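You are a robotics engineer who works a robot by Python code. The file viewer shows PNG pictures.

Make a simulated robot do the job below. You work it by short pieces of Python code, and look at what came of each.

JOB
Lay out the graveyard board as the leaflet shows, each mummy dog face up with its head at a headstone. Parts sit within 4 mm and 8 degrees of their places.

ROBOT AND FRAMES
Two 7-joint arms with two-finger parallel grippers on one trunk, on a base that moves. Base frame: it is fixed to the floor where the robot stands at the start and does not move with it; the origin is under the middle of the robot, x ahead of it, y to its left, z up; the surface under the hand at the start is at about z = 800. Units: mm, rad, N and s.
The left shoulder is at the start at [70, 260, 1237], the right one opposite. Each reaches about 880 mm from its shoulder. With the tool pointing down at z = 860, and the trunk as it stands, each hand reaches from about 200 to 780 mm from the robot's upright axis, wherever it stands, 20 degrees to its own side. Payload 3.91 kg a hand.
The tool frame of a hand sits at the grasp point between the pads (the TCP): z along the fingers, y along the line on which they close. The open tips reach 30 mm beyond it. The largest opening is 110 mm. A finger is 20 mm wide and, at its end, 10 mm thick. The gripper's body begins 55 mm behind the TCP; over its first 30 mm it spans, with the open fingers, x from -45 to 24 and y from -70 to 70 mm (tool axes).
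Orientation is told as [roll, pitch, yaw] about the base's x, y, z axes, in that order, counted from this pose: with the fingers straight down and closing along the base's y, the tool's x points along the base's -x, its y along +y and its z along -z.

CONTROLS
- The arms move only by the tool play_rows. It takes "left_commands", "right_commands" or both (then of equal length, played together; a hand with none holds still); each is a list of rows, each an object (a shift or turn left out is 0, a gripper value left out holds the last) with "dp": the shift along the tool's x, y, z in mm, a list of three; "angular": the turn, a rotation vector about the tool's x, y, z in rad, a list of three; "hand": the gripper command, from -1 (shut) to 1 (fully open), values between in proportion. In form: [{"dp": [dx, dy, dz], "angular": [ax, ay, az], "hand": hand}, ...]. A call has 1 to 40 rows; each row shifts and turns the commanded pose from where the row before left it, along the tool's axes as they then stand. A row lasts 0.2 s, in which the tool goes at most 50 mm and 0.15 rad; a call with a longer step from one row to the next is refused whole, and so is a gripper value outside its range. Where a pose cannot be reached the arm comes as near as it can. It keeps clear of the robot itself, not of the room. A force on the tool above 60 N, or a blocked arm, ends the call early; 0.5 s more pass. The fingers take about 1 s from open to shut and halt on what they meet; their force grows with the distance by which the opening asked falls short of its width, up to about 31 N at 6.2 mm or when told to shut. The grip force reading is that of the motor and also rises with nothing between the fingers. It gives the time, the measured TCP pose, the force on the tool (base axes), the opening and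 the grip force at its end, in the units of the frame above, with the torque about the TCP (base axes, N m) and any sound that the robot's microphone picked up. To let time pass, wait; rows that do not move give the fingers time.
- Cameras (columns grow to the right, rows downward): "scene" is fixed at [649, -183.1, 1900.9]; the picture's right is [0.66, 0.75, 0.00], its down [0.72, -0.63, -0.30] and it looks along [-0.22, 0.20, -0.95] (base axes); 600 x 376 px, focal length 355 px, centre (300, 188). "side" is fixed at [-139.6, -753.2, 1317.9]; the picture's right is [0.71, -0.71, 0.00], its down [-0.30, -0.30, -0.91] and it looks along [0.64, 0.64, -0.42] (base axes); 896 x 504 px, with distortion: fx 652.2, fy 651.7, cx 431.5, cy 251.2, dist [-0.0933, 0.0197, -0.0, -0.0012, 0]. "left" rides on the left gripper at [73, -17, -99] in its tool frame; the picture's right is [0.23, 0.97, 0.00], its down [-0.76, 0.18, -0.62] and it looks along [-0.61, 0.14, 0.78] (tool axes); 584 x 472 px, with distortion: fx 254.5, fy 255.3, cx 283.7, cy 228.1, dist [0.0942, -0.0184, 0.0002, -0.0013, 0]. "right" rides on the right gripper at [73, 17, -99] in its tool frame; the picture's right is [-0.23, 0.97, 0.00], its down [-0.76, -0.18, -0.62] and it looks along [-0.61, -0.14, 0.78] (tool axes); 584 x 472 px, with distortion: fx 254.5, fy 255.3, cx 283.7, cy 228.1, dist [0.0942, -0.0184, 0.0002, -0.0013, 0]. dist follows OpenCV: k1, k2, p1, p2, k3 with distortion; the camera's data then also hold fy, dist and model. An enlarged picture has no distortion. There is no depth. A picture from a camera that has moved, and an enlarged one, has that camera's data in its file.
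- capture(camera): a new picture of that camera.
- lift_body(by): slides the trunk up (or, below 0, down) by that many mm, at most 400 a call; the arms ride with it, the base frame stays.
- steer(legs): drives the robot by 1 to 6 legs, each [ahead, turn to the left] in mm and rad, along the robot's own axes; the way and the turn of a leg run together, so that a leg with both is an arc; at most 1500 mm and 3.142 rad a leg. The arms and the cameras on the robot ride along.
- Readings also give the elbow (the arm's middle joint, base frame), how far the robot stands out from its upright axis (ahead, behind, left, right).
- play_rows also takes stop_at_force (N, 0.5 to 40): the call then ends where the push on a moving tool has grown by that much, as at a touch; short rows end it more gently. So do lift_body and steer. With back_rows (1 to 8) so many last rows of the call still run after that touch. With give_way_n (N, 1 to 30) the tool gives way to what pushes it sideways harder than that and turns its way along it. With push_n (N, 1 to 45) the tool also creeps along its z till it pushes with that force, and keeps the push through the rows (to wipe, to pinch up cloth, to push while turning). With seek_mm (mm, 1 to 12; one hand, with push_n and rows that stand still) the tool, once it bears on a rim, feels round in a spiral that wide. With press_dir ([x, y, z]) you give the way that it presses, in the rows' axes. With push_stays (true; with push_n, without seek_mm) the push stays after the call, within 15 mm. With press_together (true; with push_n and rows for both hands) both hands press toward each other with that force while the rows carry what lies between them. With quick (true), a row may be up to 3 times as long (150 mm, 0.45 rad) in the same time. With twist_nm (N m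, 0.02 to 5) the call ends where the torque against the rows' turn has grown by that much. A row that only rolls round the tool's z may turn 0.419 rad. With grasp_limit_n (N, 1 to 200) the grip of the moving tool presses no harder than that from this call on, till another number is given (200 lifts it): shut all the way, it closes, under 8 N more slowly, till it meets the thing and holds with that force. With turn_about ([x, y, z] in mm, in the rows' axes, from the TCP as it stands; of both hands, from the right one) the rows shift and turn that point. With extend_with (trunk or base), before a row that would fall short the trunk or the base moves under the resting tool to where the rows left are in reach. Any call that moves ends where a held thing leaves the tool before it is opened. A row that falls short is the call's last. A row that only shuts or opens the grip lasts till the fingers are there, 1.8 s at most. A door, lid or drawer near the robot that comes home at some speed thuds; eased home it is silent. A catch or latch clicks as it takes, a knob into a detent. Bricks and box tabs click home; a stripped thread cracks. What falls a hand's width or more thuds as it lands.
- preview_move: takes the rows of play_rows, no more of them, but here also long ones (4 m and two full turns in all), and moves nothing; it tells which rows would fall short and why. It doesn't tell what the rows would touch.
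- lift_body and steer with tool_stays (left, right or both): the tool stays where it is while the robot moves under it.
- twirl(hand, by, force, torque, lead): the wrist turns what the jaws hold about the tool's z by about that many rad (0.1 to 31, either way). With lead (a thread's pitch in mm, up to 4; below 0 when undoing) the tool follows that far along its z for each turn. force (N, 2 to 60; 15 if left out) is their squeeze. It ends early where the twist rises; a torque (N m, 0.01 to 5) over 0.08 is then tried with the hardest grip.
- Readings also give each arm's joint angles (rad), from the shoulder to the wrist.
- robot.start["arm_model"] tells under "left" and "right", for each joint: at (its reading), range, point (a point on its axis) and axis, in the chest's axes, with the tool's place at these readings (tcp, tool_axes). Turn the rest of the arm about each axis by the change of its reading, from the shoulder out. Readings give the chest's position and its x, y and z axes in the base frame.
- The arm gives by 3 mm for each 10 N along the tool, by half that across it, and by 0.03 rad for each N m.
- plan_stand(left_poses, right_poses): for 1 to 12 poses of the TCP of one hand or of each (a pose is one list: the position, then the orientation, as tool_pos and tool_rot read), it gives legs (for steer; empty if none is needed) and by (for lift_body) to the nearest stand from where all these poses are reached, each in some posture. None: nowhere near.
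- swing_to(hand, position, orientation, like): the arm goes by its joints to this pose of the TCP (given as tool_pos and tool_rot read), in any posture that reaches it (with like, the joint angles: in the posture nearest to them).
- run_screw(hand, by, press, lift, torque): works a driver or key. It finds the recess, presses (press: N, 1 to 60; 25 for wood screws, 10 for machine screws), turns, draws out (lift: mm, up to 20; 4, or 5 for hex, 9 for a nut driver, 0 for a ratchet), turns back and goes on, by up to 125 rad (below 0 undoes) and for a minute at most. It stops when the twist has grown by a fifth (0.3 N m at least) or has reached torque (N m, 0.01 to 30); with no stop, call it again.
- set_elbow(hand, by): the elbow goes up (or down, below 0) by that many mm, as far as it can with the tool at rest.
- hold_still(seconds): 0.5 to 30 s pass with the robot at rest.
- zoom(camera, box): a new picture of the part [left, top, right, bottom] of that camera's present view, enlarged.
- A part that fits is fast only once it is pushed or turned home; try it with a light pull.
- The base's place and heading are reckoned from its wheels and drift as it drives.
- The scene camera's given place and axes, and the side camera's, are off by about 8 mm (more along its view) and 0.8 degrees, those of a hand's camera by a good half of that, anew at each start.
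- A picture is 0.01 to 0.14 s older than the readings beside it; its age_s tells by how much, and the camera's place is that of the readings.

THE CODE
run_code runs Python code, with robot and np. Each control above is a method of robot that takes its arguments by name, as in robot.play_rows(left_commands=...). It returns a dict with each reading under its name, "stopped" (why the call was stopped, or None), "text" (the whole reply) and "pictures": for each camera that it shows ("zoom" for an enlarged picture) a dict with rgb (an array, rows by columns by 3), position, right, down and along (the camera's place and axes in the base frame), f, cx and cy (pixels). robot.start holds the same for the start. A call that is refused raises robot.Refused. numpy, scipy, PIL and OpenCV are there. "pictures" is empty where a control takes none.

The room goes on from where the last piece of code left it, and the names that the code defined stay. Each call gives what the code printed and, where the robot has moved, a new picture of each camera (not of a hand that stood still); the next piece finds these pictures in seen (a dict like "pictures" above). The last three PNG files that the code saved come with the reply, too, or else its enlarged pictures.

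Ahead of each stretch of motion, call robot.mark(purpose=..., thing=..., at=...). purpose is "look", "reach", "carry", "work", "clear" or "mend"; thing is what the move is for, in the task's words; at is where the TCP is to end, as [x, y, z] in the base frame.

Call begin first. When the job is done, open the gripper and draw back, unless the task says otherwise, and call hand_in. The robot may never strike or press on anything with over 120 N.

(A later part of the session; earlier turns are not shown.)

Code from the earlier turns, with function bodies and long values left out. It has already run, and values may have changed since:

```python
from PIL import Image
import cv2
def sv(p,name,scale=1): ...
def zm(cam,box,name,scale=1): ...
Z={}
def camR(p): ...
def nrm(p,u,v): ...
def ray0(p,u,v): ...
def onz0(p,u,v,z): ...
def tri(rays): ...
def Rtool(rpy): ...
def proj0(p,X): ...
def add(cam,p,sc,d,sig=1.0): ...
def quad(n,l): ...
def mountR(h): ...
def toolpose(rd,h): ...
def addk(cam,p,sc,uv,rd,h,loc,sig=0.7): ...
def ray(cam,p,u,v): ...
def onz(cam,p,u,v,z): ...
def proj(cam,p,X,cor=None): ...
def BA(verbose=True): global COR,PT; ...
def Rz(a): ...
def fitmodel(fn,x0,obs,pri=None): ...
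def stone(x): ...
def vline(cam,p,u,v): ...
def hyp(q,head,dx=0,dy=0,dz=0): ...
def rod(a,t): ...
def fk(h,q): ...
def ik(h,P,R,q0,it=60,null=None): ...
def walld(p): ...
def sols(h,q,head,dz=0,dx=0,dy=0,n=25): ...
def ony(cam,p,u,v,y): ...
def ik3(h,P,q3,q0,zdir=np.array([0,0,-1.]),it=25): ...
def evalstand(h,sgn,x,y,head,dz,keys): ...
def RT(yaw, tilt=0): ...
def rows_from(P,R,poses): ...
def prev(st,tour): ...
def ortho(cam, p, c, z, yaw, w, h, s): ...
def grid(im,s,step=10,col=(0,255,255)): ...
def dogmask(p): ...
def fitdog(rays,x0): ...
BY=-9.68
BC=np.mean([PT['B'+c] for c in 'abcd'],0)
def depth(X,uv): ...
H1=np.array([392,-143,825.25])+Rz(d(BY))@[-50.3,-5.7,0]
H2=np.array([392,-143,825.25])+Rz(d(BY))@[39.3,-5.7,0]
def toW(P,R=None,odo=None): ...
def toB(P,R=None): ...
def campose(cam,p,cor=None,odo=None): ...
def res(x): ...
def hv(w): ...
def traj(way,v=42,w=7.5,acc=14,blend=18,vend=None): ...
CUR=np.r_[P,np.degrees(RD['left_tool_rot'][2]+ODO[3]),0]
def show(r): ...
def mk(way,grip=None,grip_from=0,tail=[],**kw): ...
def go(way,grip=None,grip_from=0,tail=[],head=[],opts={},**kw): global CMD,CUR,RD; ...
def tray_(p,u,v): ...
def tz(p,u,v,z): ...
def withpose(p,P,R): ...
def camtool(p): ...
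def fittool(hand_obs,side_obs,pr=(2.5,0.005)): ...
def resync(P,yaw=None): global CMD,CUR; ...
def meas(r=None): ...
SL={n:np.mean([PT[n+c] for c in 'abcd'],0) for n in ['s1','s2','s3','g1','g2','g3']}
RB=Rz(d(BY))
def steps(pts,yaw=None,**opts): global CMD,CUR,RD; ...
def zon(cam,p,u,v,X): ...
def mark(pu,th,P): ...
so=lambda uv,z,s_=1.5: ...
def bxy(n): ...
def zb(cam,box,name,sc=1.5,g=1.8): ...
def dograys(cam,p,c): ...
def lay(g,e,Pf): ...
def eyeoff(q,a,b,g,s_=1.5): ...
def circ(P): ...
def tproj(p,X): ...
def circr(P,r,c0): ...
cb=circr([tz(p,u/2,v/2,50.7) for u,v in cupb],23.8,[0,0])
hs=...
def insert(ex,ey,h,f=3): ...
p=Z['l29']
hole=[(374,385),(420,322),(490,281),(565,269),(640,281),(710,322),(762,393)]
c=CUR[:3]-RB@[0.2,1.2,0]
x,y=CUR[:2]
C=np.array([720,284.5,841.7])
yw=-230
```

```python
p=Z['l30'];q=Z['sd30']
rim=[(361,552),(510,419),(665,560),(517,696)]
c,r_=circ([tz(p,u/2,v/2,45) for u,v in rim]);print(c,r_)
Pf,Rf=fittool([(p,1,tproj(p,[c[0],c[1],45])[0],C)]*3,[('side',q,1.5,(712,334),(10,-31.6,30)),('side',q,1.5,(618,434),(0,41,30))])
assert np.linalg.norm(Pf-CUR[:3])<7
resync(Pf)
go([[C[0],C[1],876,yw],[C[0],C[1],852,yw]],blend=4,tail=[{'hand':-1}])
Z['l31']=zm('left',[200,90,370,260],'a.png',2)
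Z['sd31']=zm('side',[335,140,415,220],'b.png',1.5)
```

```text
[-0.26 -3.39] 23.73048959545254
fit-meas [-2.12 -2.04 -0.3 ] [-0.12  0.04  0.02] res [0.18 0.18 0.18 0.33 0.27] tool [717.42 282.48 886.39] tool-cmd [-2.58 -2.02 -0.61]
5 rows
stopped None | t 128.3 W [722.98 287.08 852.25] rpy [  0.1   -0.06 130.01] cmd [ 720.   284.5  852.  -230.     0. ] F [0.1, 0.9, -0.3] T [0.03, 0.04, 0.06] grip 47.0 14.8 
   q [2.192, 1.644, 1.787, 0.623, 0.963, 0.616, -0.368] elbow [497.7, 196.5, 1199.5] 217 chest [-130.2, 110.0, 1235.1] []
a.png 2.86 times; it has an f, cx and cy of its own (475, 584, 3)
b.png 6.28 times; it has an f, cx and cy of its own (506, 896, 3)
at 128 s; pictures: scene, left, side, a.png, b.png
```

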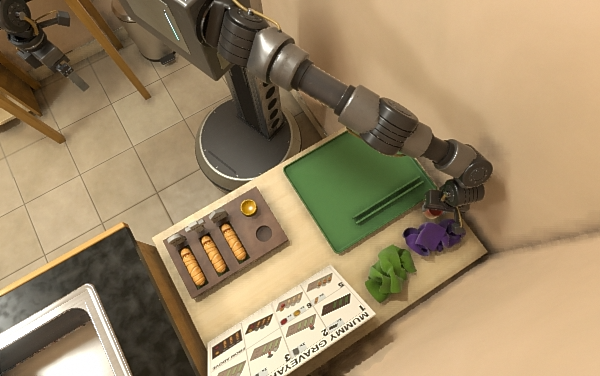

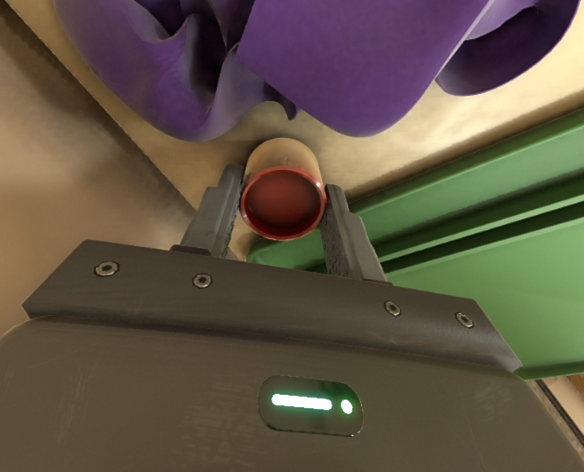

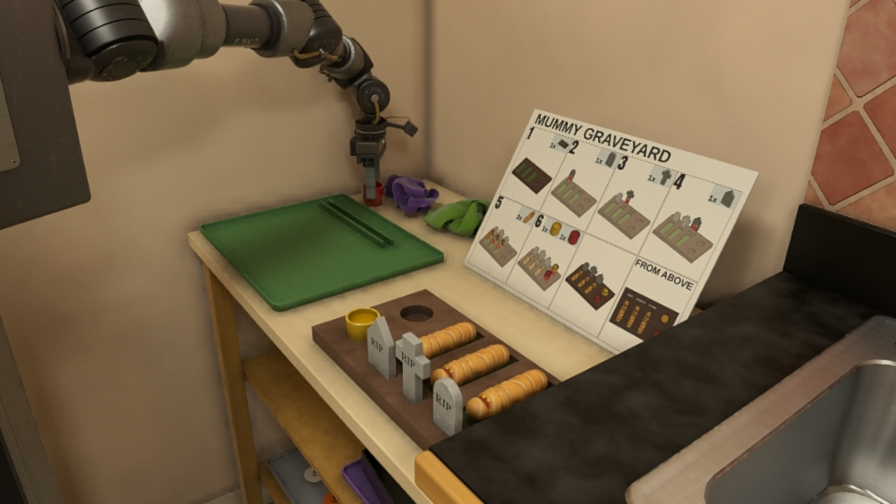

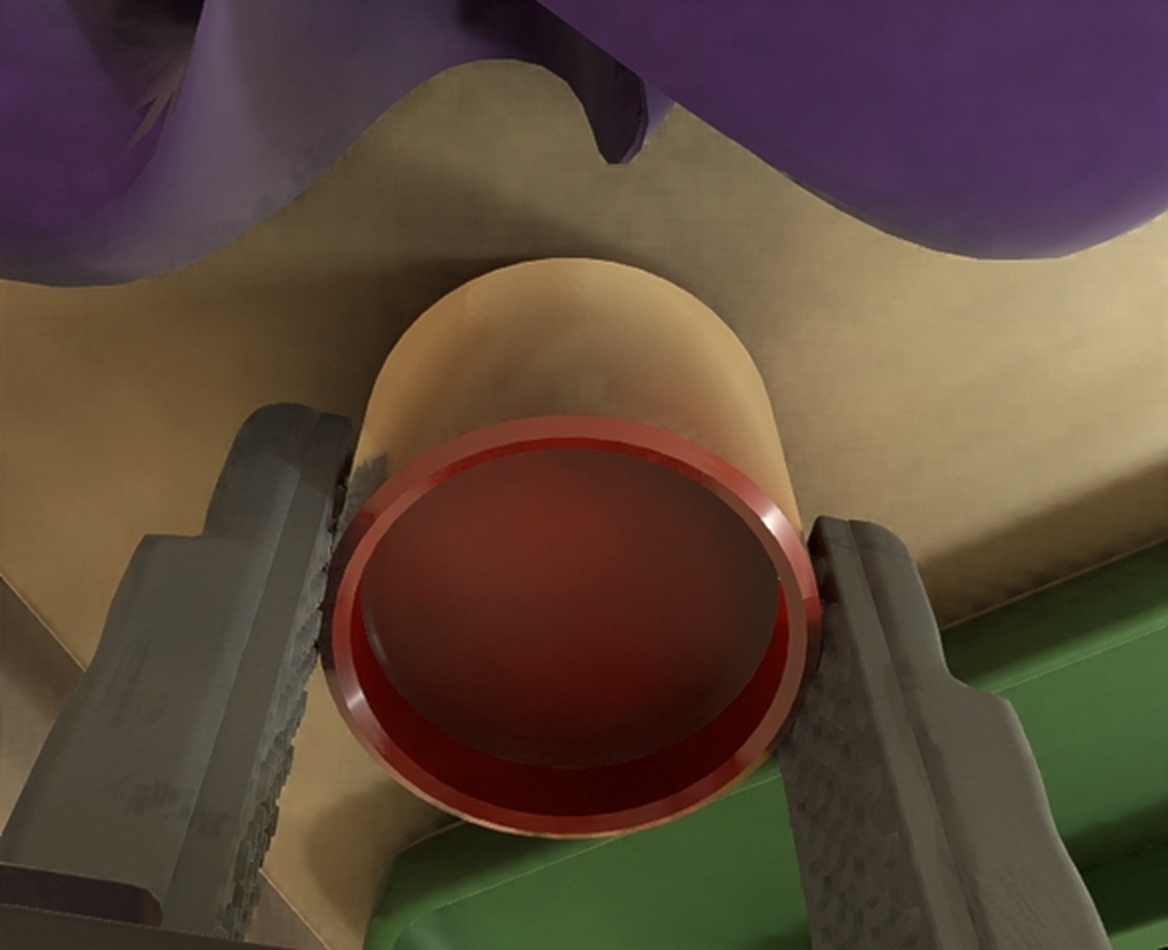

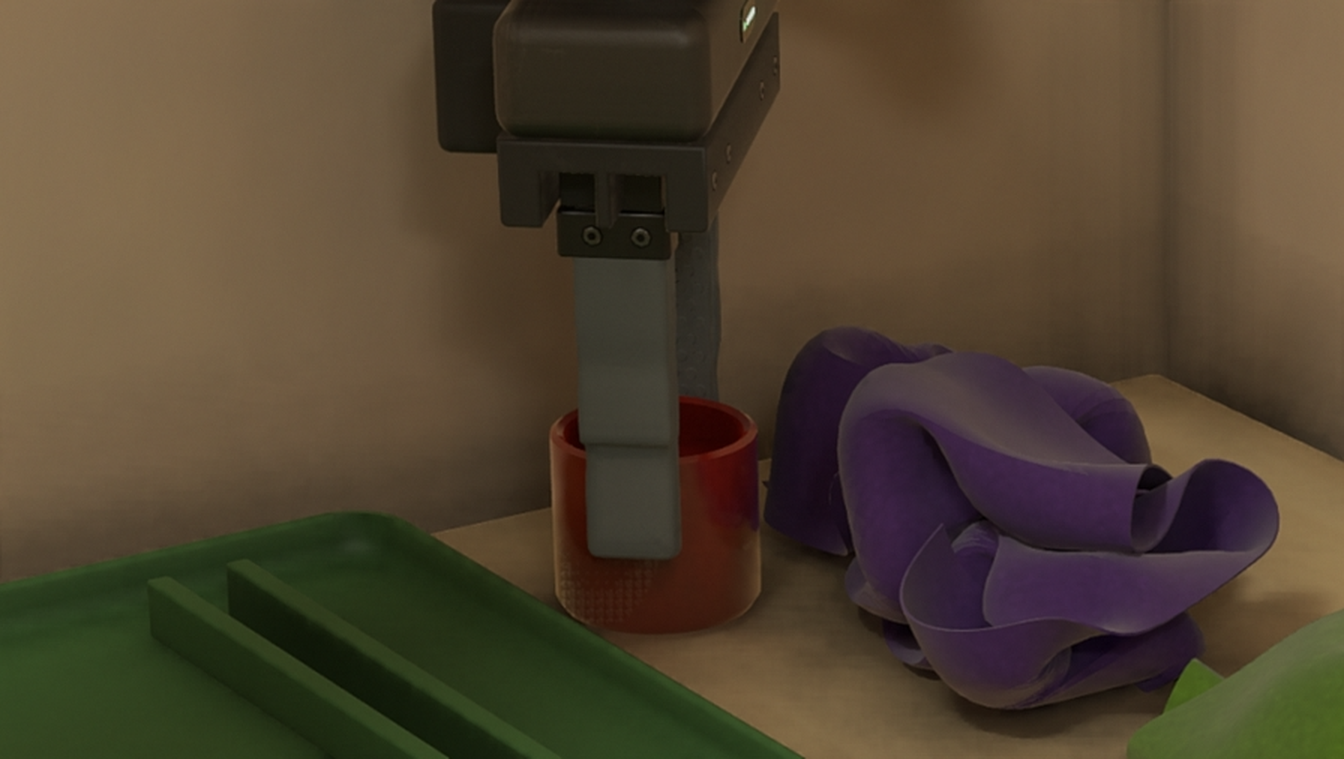

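```python
p=Z['l31']
cupb=[(378,376),(420,316),(490,271),(575,257),(650,272),(715,314),(762,376)]
cb=circr([tz(p,u/2,v/2,51.5) for u,v in cupb],23.8,[0,0]);print(cb,circ([tz(p,u/2,v/2,10.3) for u,v in [(320,630),(570,415),(822,630),(570,839)]]))
CO=np.array([cb[0],cb[1],52])
t=H2-RT(yw)@CO
mark('carry','red cup',t+[0,0,-16])
go([[CUR[0],CUR[1],898,yw],[640,230,902,yw],[t[0],t[1],900,yw],[t[0],t[1],t[2]+4,yw]],blend=10,v=34,acc=9)
Z['l32']=zm('left',[200,90,370,260],'a.png',2)
Z['sd32']=zb('side',[385,275,450,330],'b.png',1.5,1.5)
```

```text
[-0.43  0.07] (array([0.63, 0.13]), np.float64(23.57688108787505))
22 rows
stopped None | t 133.1 W [ 431.32 -153.37  882.57] rpy [  0.2   -0.13 130.02] cmd [ 430.11 -155.51  881.25 -230.      0.  ] F [-0.2, -0.4, -1.0] T [-0.01, -0.03, -0.02] grip 47.0 14.4 
   q [1.773, 0.145, 2.161, 2.039, 0.93, -0.079, 0.007] elbow [285.1, -259.0, 1292.8] 702 chest [-130.0, 109.1, 1234.4] []
a.png 2.86 times; it has an f, cx and cy of its own (475, 584, 3)
at 133 s; pictures: scene, left, side, a.png, b.png
```

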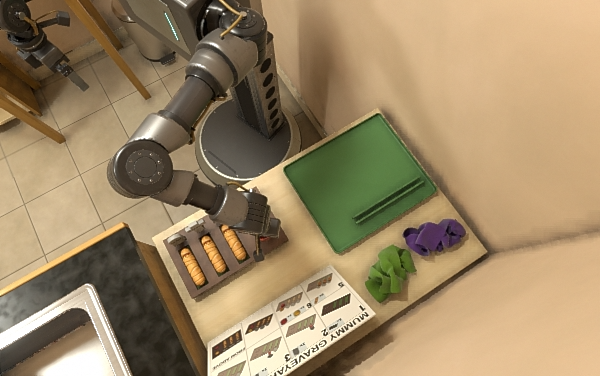

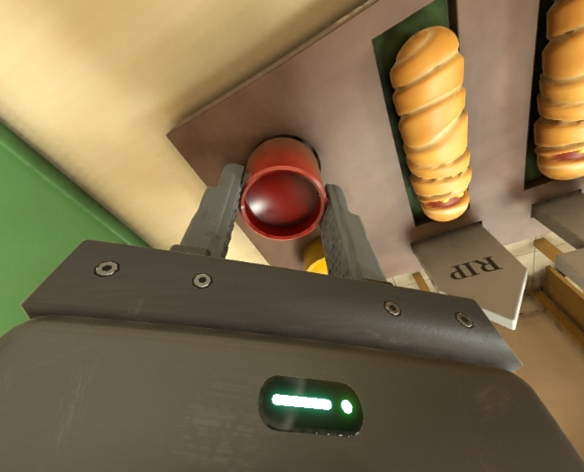

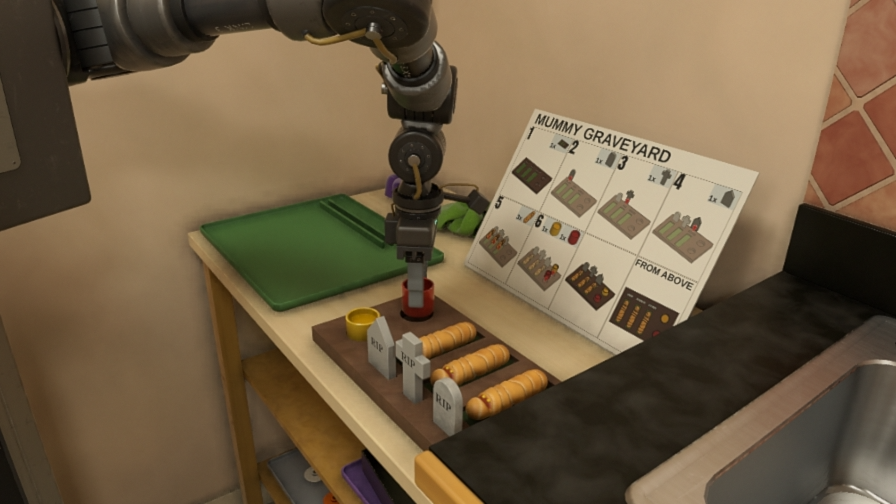

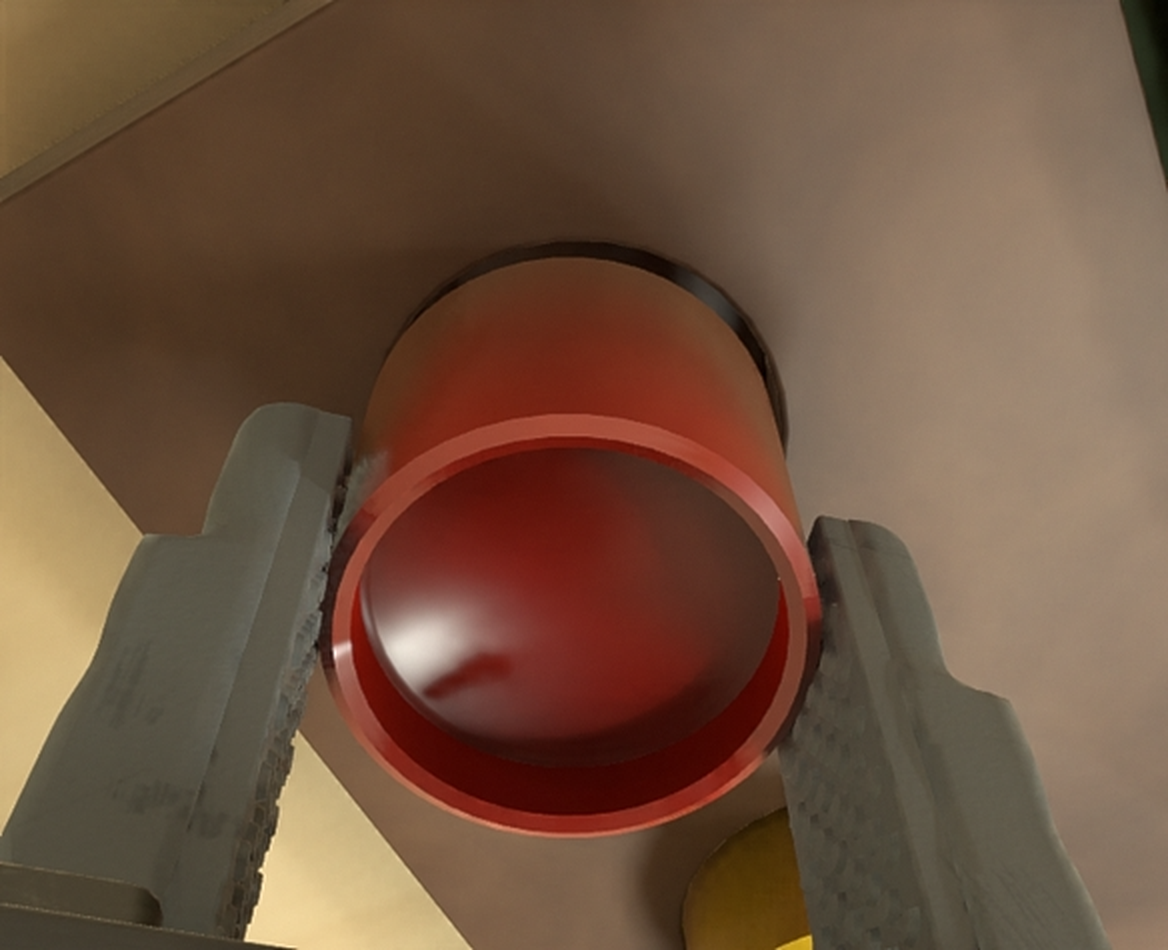

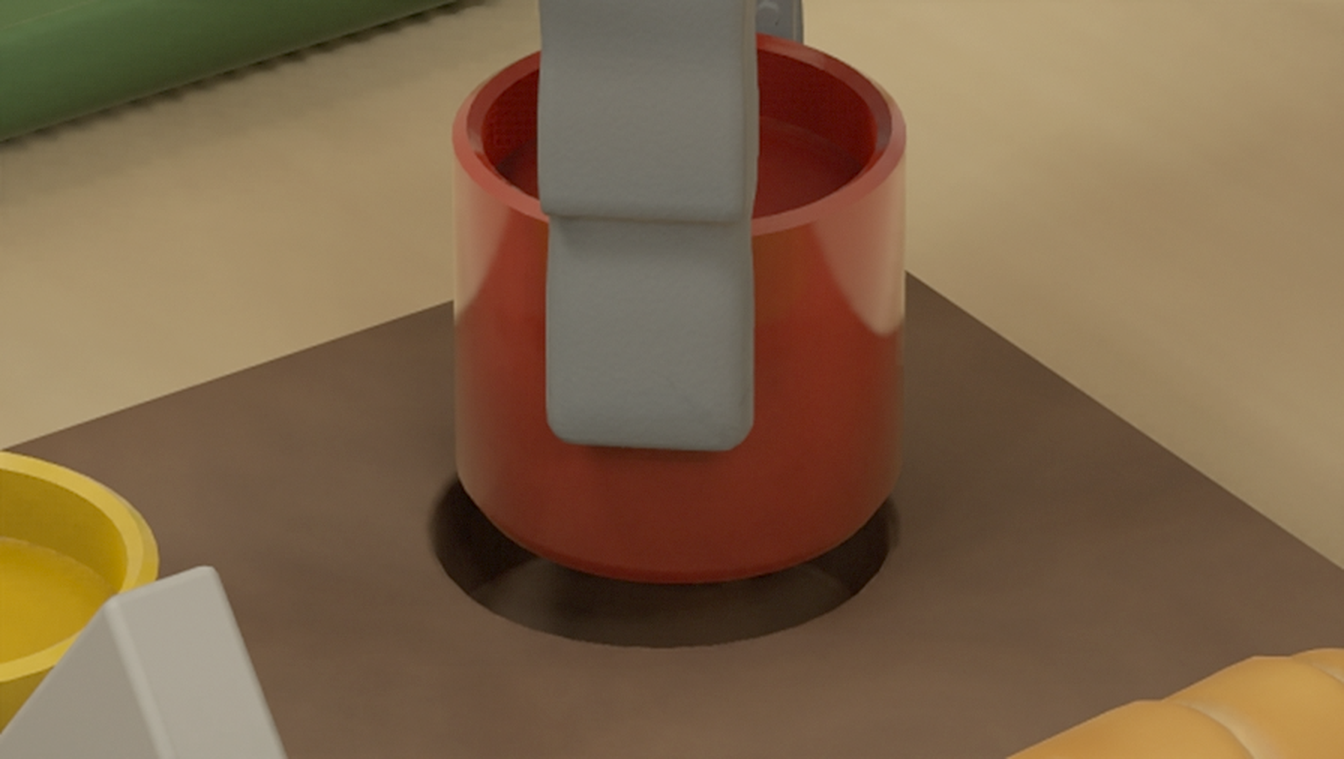

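```python
p=Z['l32'];q=Z['sd32']
hole=[(405,322),(450,279),(510,251),(585,241),(660,254),(720,289),(765,350)]
hs=circr([so(uv,825.1) for uv in [(432,530),(470,592),(560,636),(665,648),(770,635),(860,590),(898,530)]],24.7,H2);print(hs-H2[:2])
Rt=RT(yw)[:2,:2]
for h in (4,5,6,7):
    ch=circr([tz(p,u/2,v/2,52+h) for u,v in hole],24.6,[0,0])
    cs=circr([so(uv,825.25+h+0.4) for uv in [(456,470),(495,527),(580,571),(680,583),(780,570),(865,526),(902,470)]],23.6,H2)
    print(h,'hand',cb-ch,'side',Rt.T@(cs-hs))
```

```text
[0.32 0.44]
4 hand [ 0.23 -0.98] side [ 1.07 -4.82]
5 hand [ 0.52 -1.06] side [ 1.25 -3.18]
6 hand [ 0.81 -1.14] side [ 1.42 -1.53]
7 hand [ 1.1  -1.22] side [1.6  0.11]
at 133 s; pictures: none, as the robot has not moved
```

```python
e=RB.T@RT(yw)@[1.35,-1.15,0]
resync(H2+RB@[e[0],e[1],58.2])
insert(e[0],e[1],6.2,f=4)
Z['l33']=zm('left',[200,90,370,260],'a.png',2)
Z['sd33']=zb('side',[385,275,450,330],'b.png',1.5,1.5)
```

```text
stopped stopped in row 12 (left hand): the force on the tool changed by as much as was asked; the commanded pose now lies on the row's line, as far along as the tool got | t 136.1 W [ 428.98 -153.63  860.21] rpy [  0.26  -0.07 130.05] cmd [ 429.19 -155.77  861.08 -230.      0.  ] F [-0.3, -2.2, 1.2] T [-0.08, 0.03, 0.04] grip 47.0 14.4 
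   q [1.719, 0.155, 2.194, 2.011, 0.925, -0.12, 0.026] elbow [285.2, -259.4, 1274.9] 702 chest [-130.5, 108.7, 1234.4] []
moved [ -2.26  -0.64 -22.37]
a.png 2.86 times; it has an f, cx and cy of its own (475, 584, 3)
at 136 s; pictures: scene, left, side, a.png, b.png
```

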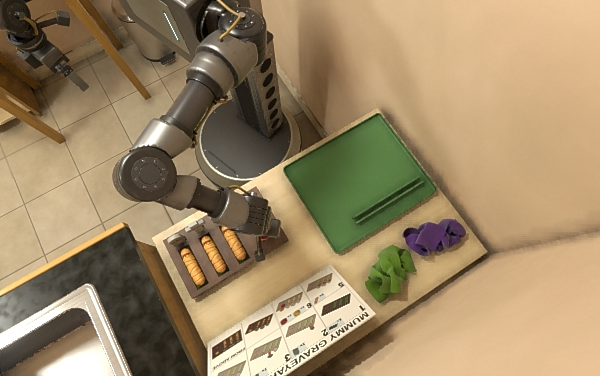

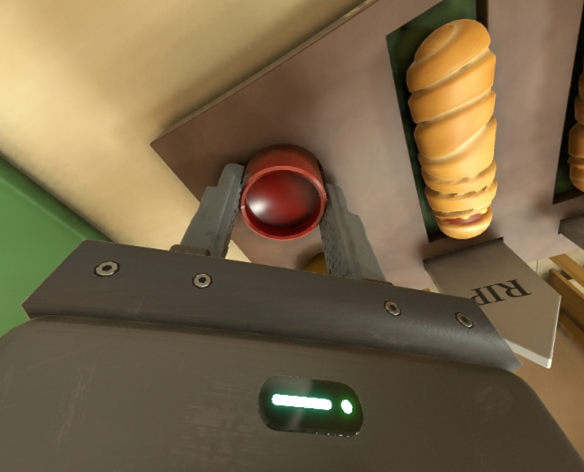

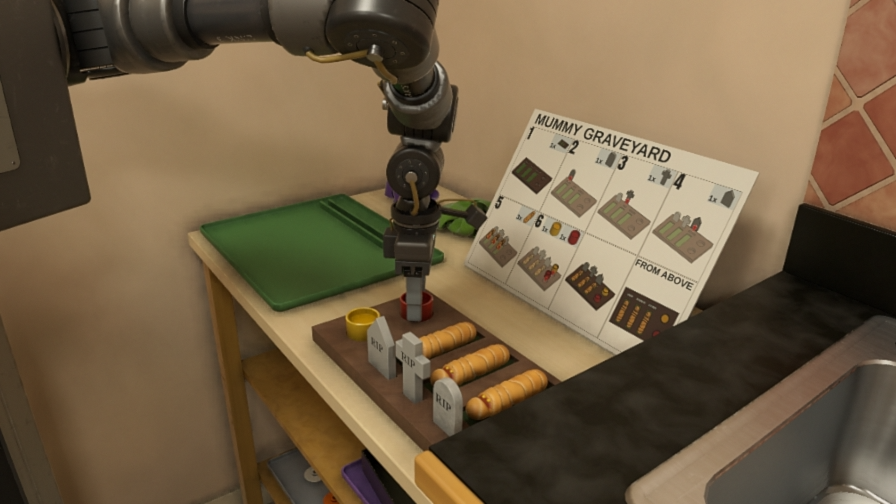

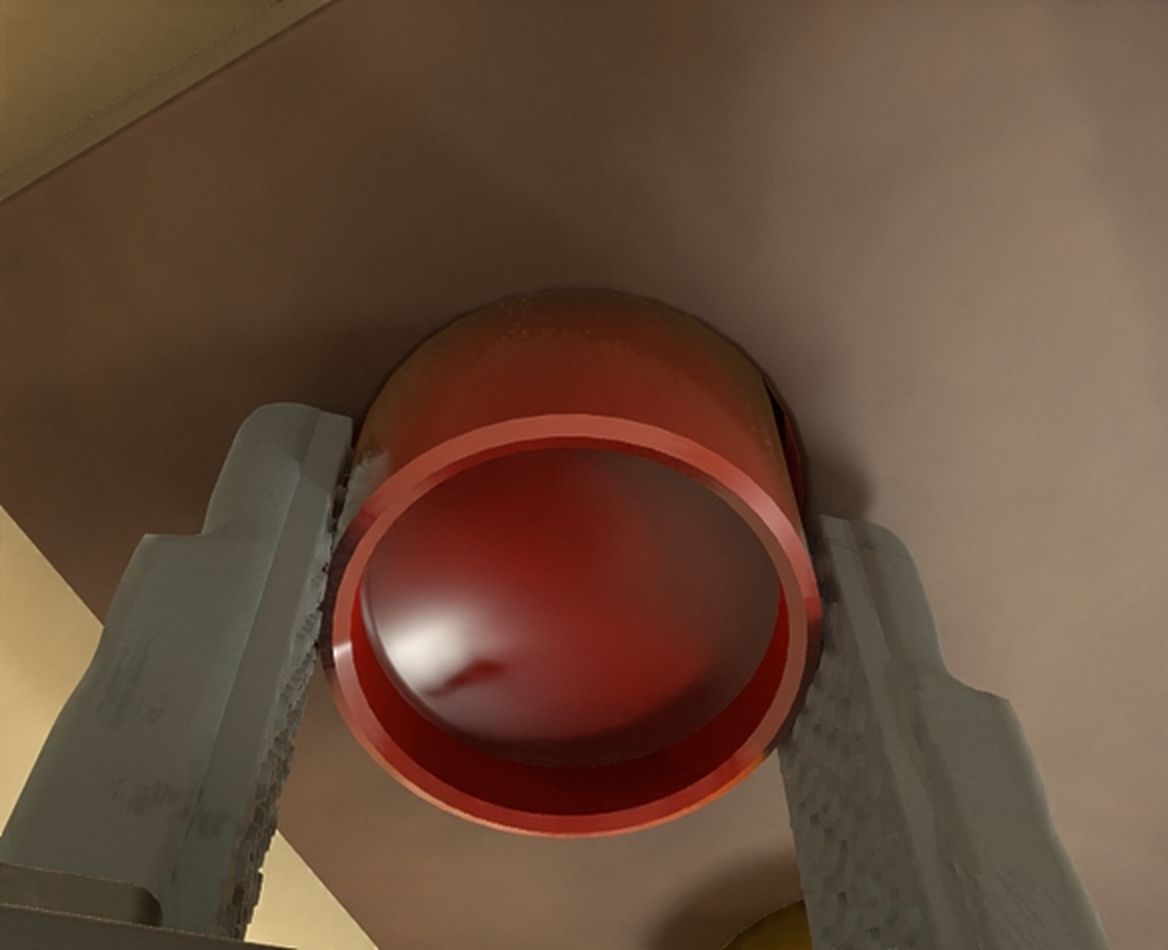

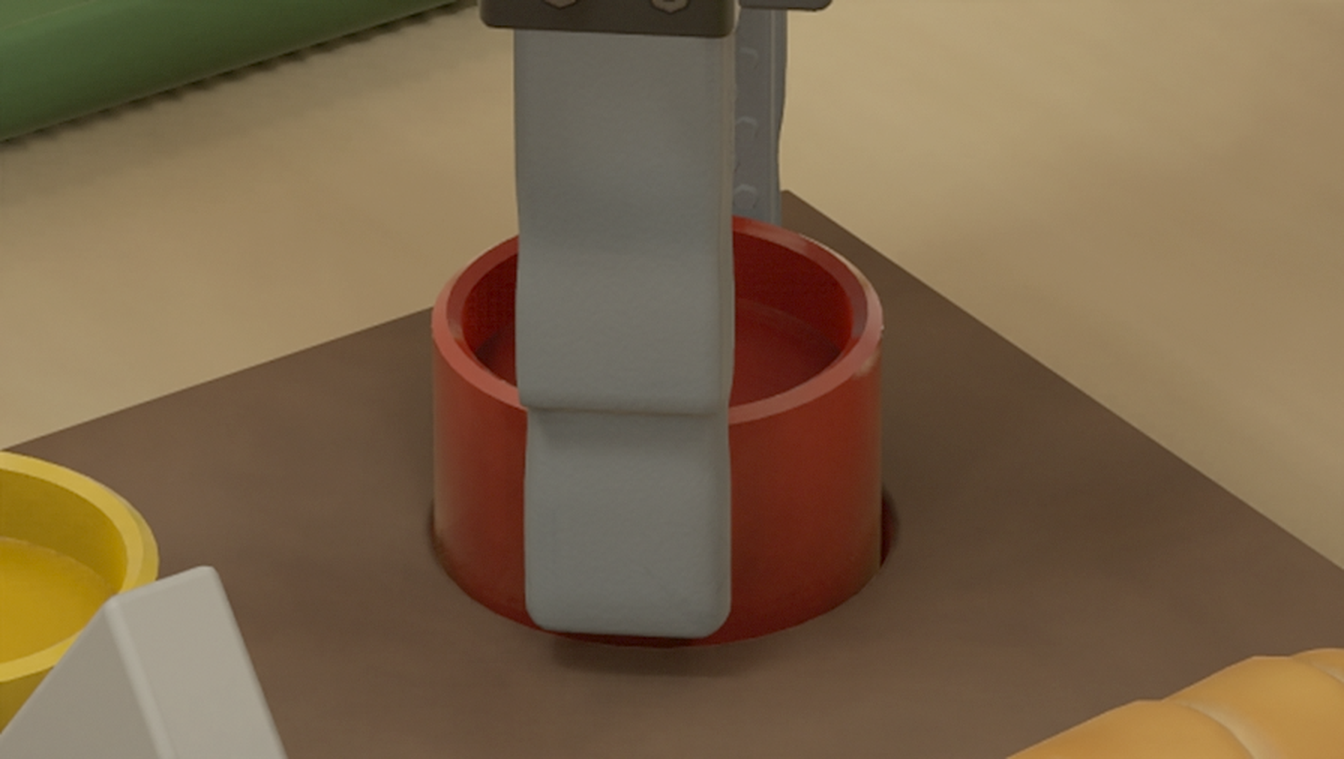

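```python
x,y=CUR[:2]
mark('clear','red cup',[470,-20,1010])
go([[x,y,925,yw],[470,-20,1010,yw]],head=[{'hand':hv(66)}],grip=110,grip_from=0.5,blend=12)
Z['scF']=zm('scene',[150,180,300,305],'a.png',2)
Z['sdF']=zb('side',[310,280,565,445],'b.png',1.5,1.2)
Image.fromarray(grid(ortho('scene',Z['scF'],BC,832.6,BY+180,360,220,3.5),3.5)).save('c.png')
for n in ['g1','g2','g3']:
    pz=robot.zoom(camera='scene',box=[170,215,260,295])['pictures']['zoom']
    a=ortho('scene',pz,SL[n],841.6,BY,40,140,8).astype(float)
    m=((a[...,0]>170)&(a[...,1]>0.75*a[...,0])&(a[...,2]<0.42*a[...,0])).astype(np.uint8)
    k,lab,st,ce=cv2.connectedComponentsWithStats(m);i=np.argsort(-st[1:,4])[:2]+1
    print(n,'eyes',[((560-ce[j][1])/8).round(1) for j in i],[((160-ce[j][0])/8).round(1) for j in i])
```

```text
11 rows
stopped None | t 138.8 W [ 471.69  -16.71 1009.51] rpy [  0.37  -0.19 129.9 ] cmd [ 470.  -20. 1010. -230.    0.] F [-1.0, 0.0, -0.1] T [0.01, -0.02, -0.03] grip 109.5 0.1 
   q [2.084, 0.372, 1.733, 2.278, 1.0, 0.147, -0.55] elbow [356.3, -178.0, 1397.0] 610 chest [-129.9, 109.3, 1234.5] []
a.png 3.01 times; it has an f, cx and cy of its own (376, 600, 3)
g1 eyes [np.float64(-34.7), np.float64(-34.8)] [np.float64(-5.7), np.float64(2.8)]
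g2 eyes [np.float64(-35.3), np.float64(-35.3)] [np.float64(3.3), np.float64(-5.4)]
g3 eyes [np.float64(-35.6), np.float64(-35.9)] [np.float64(-7.2), np.float64(1.4)]
at 139 s; pictures: scene, left, side, a.png, b.png, c.png
```

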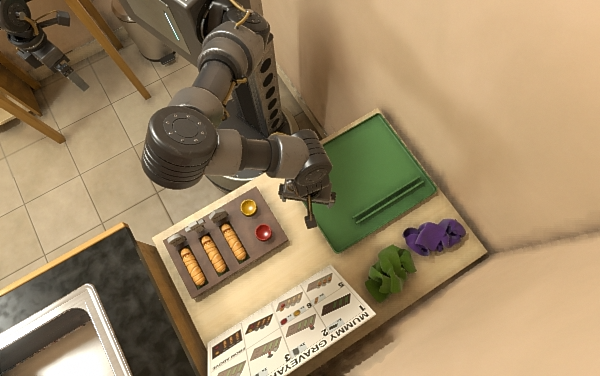

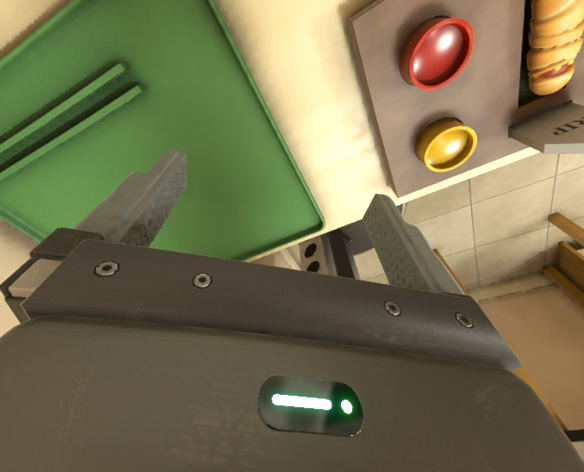

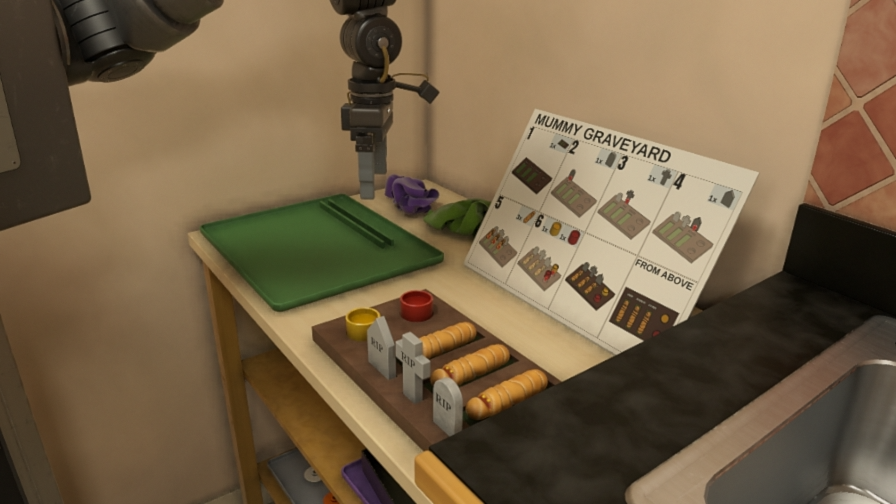

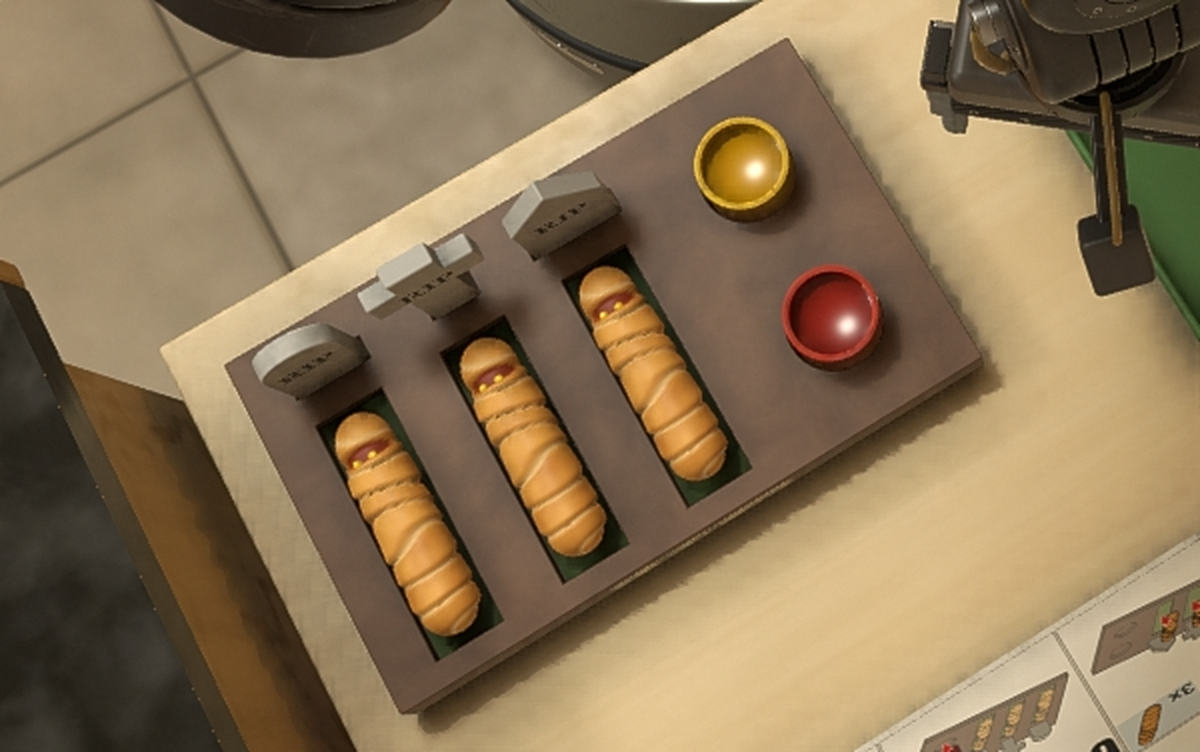

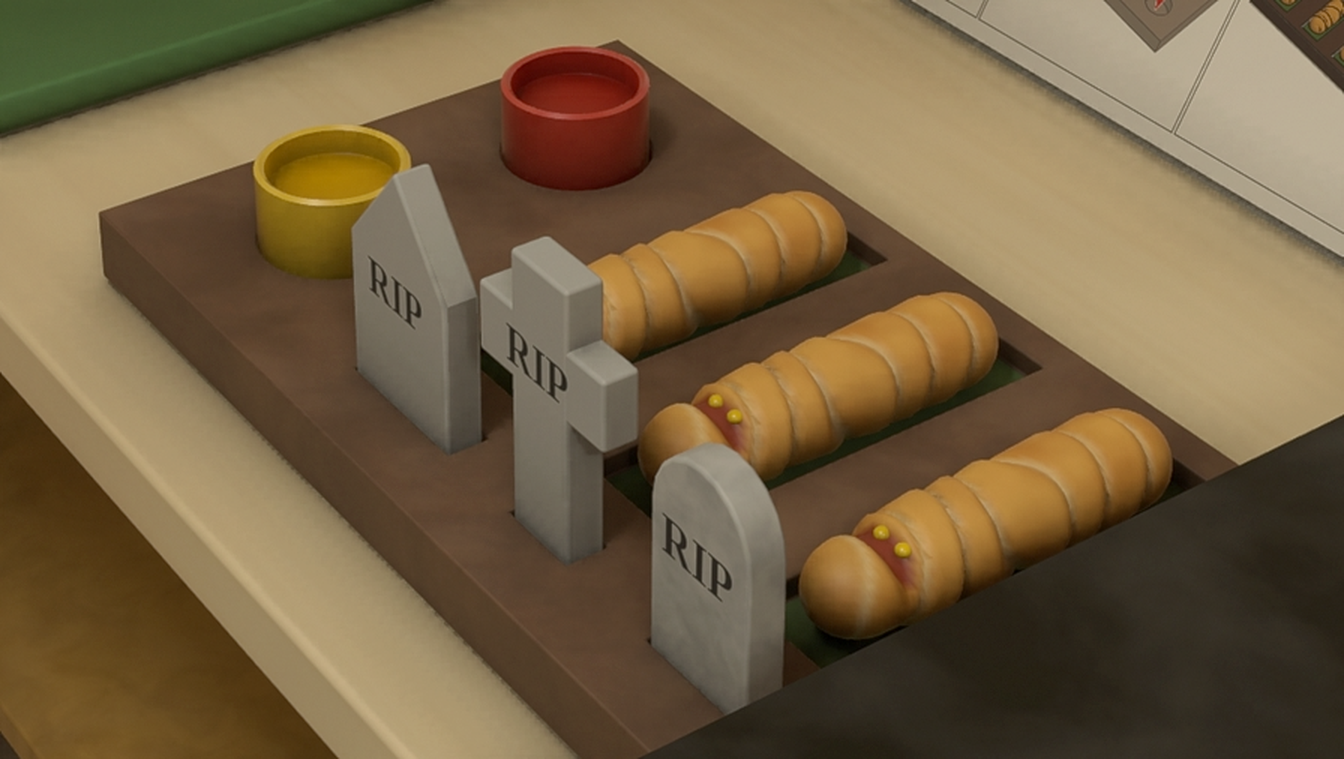

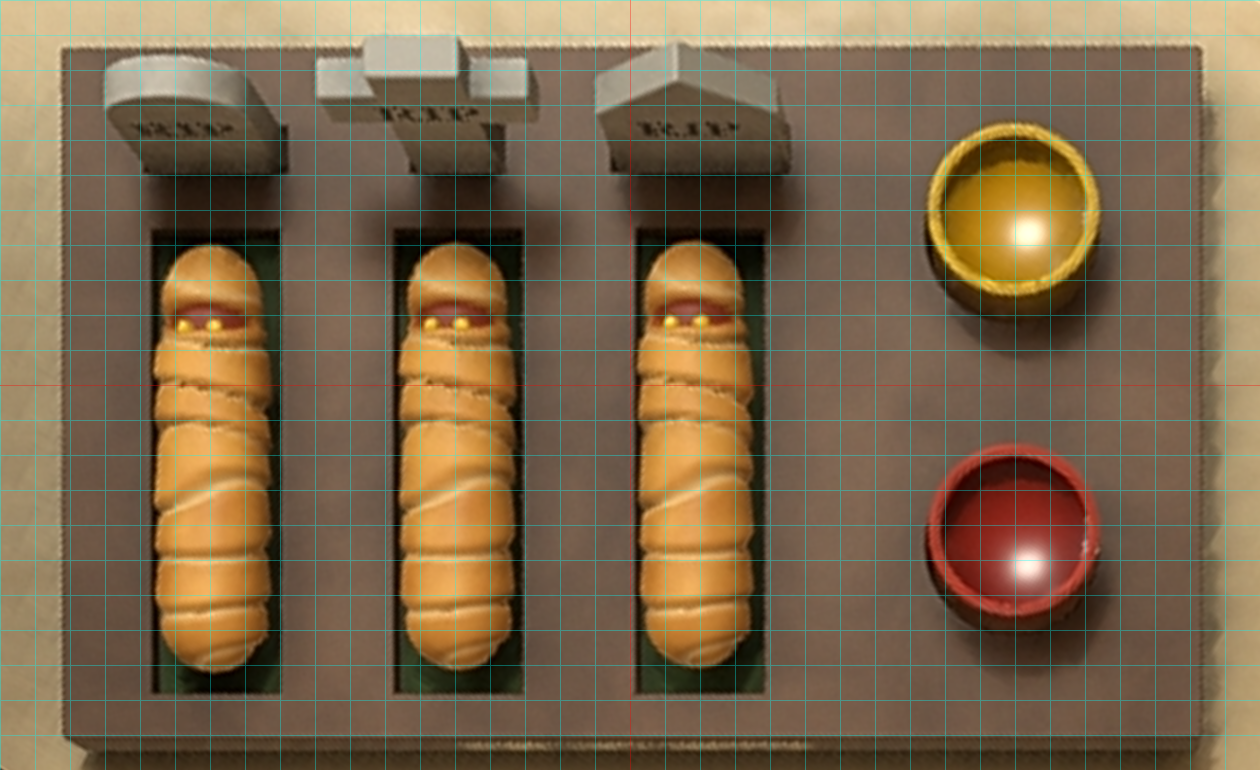

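Request:
hand_in()

```text
Handed in.
```

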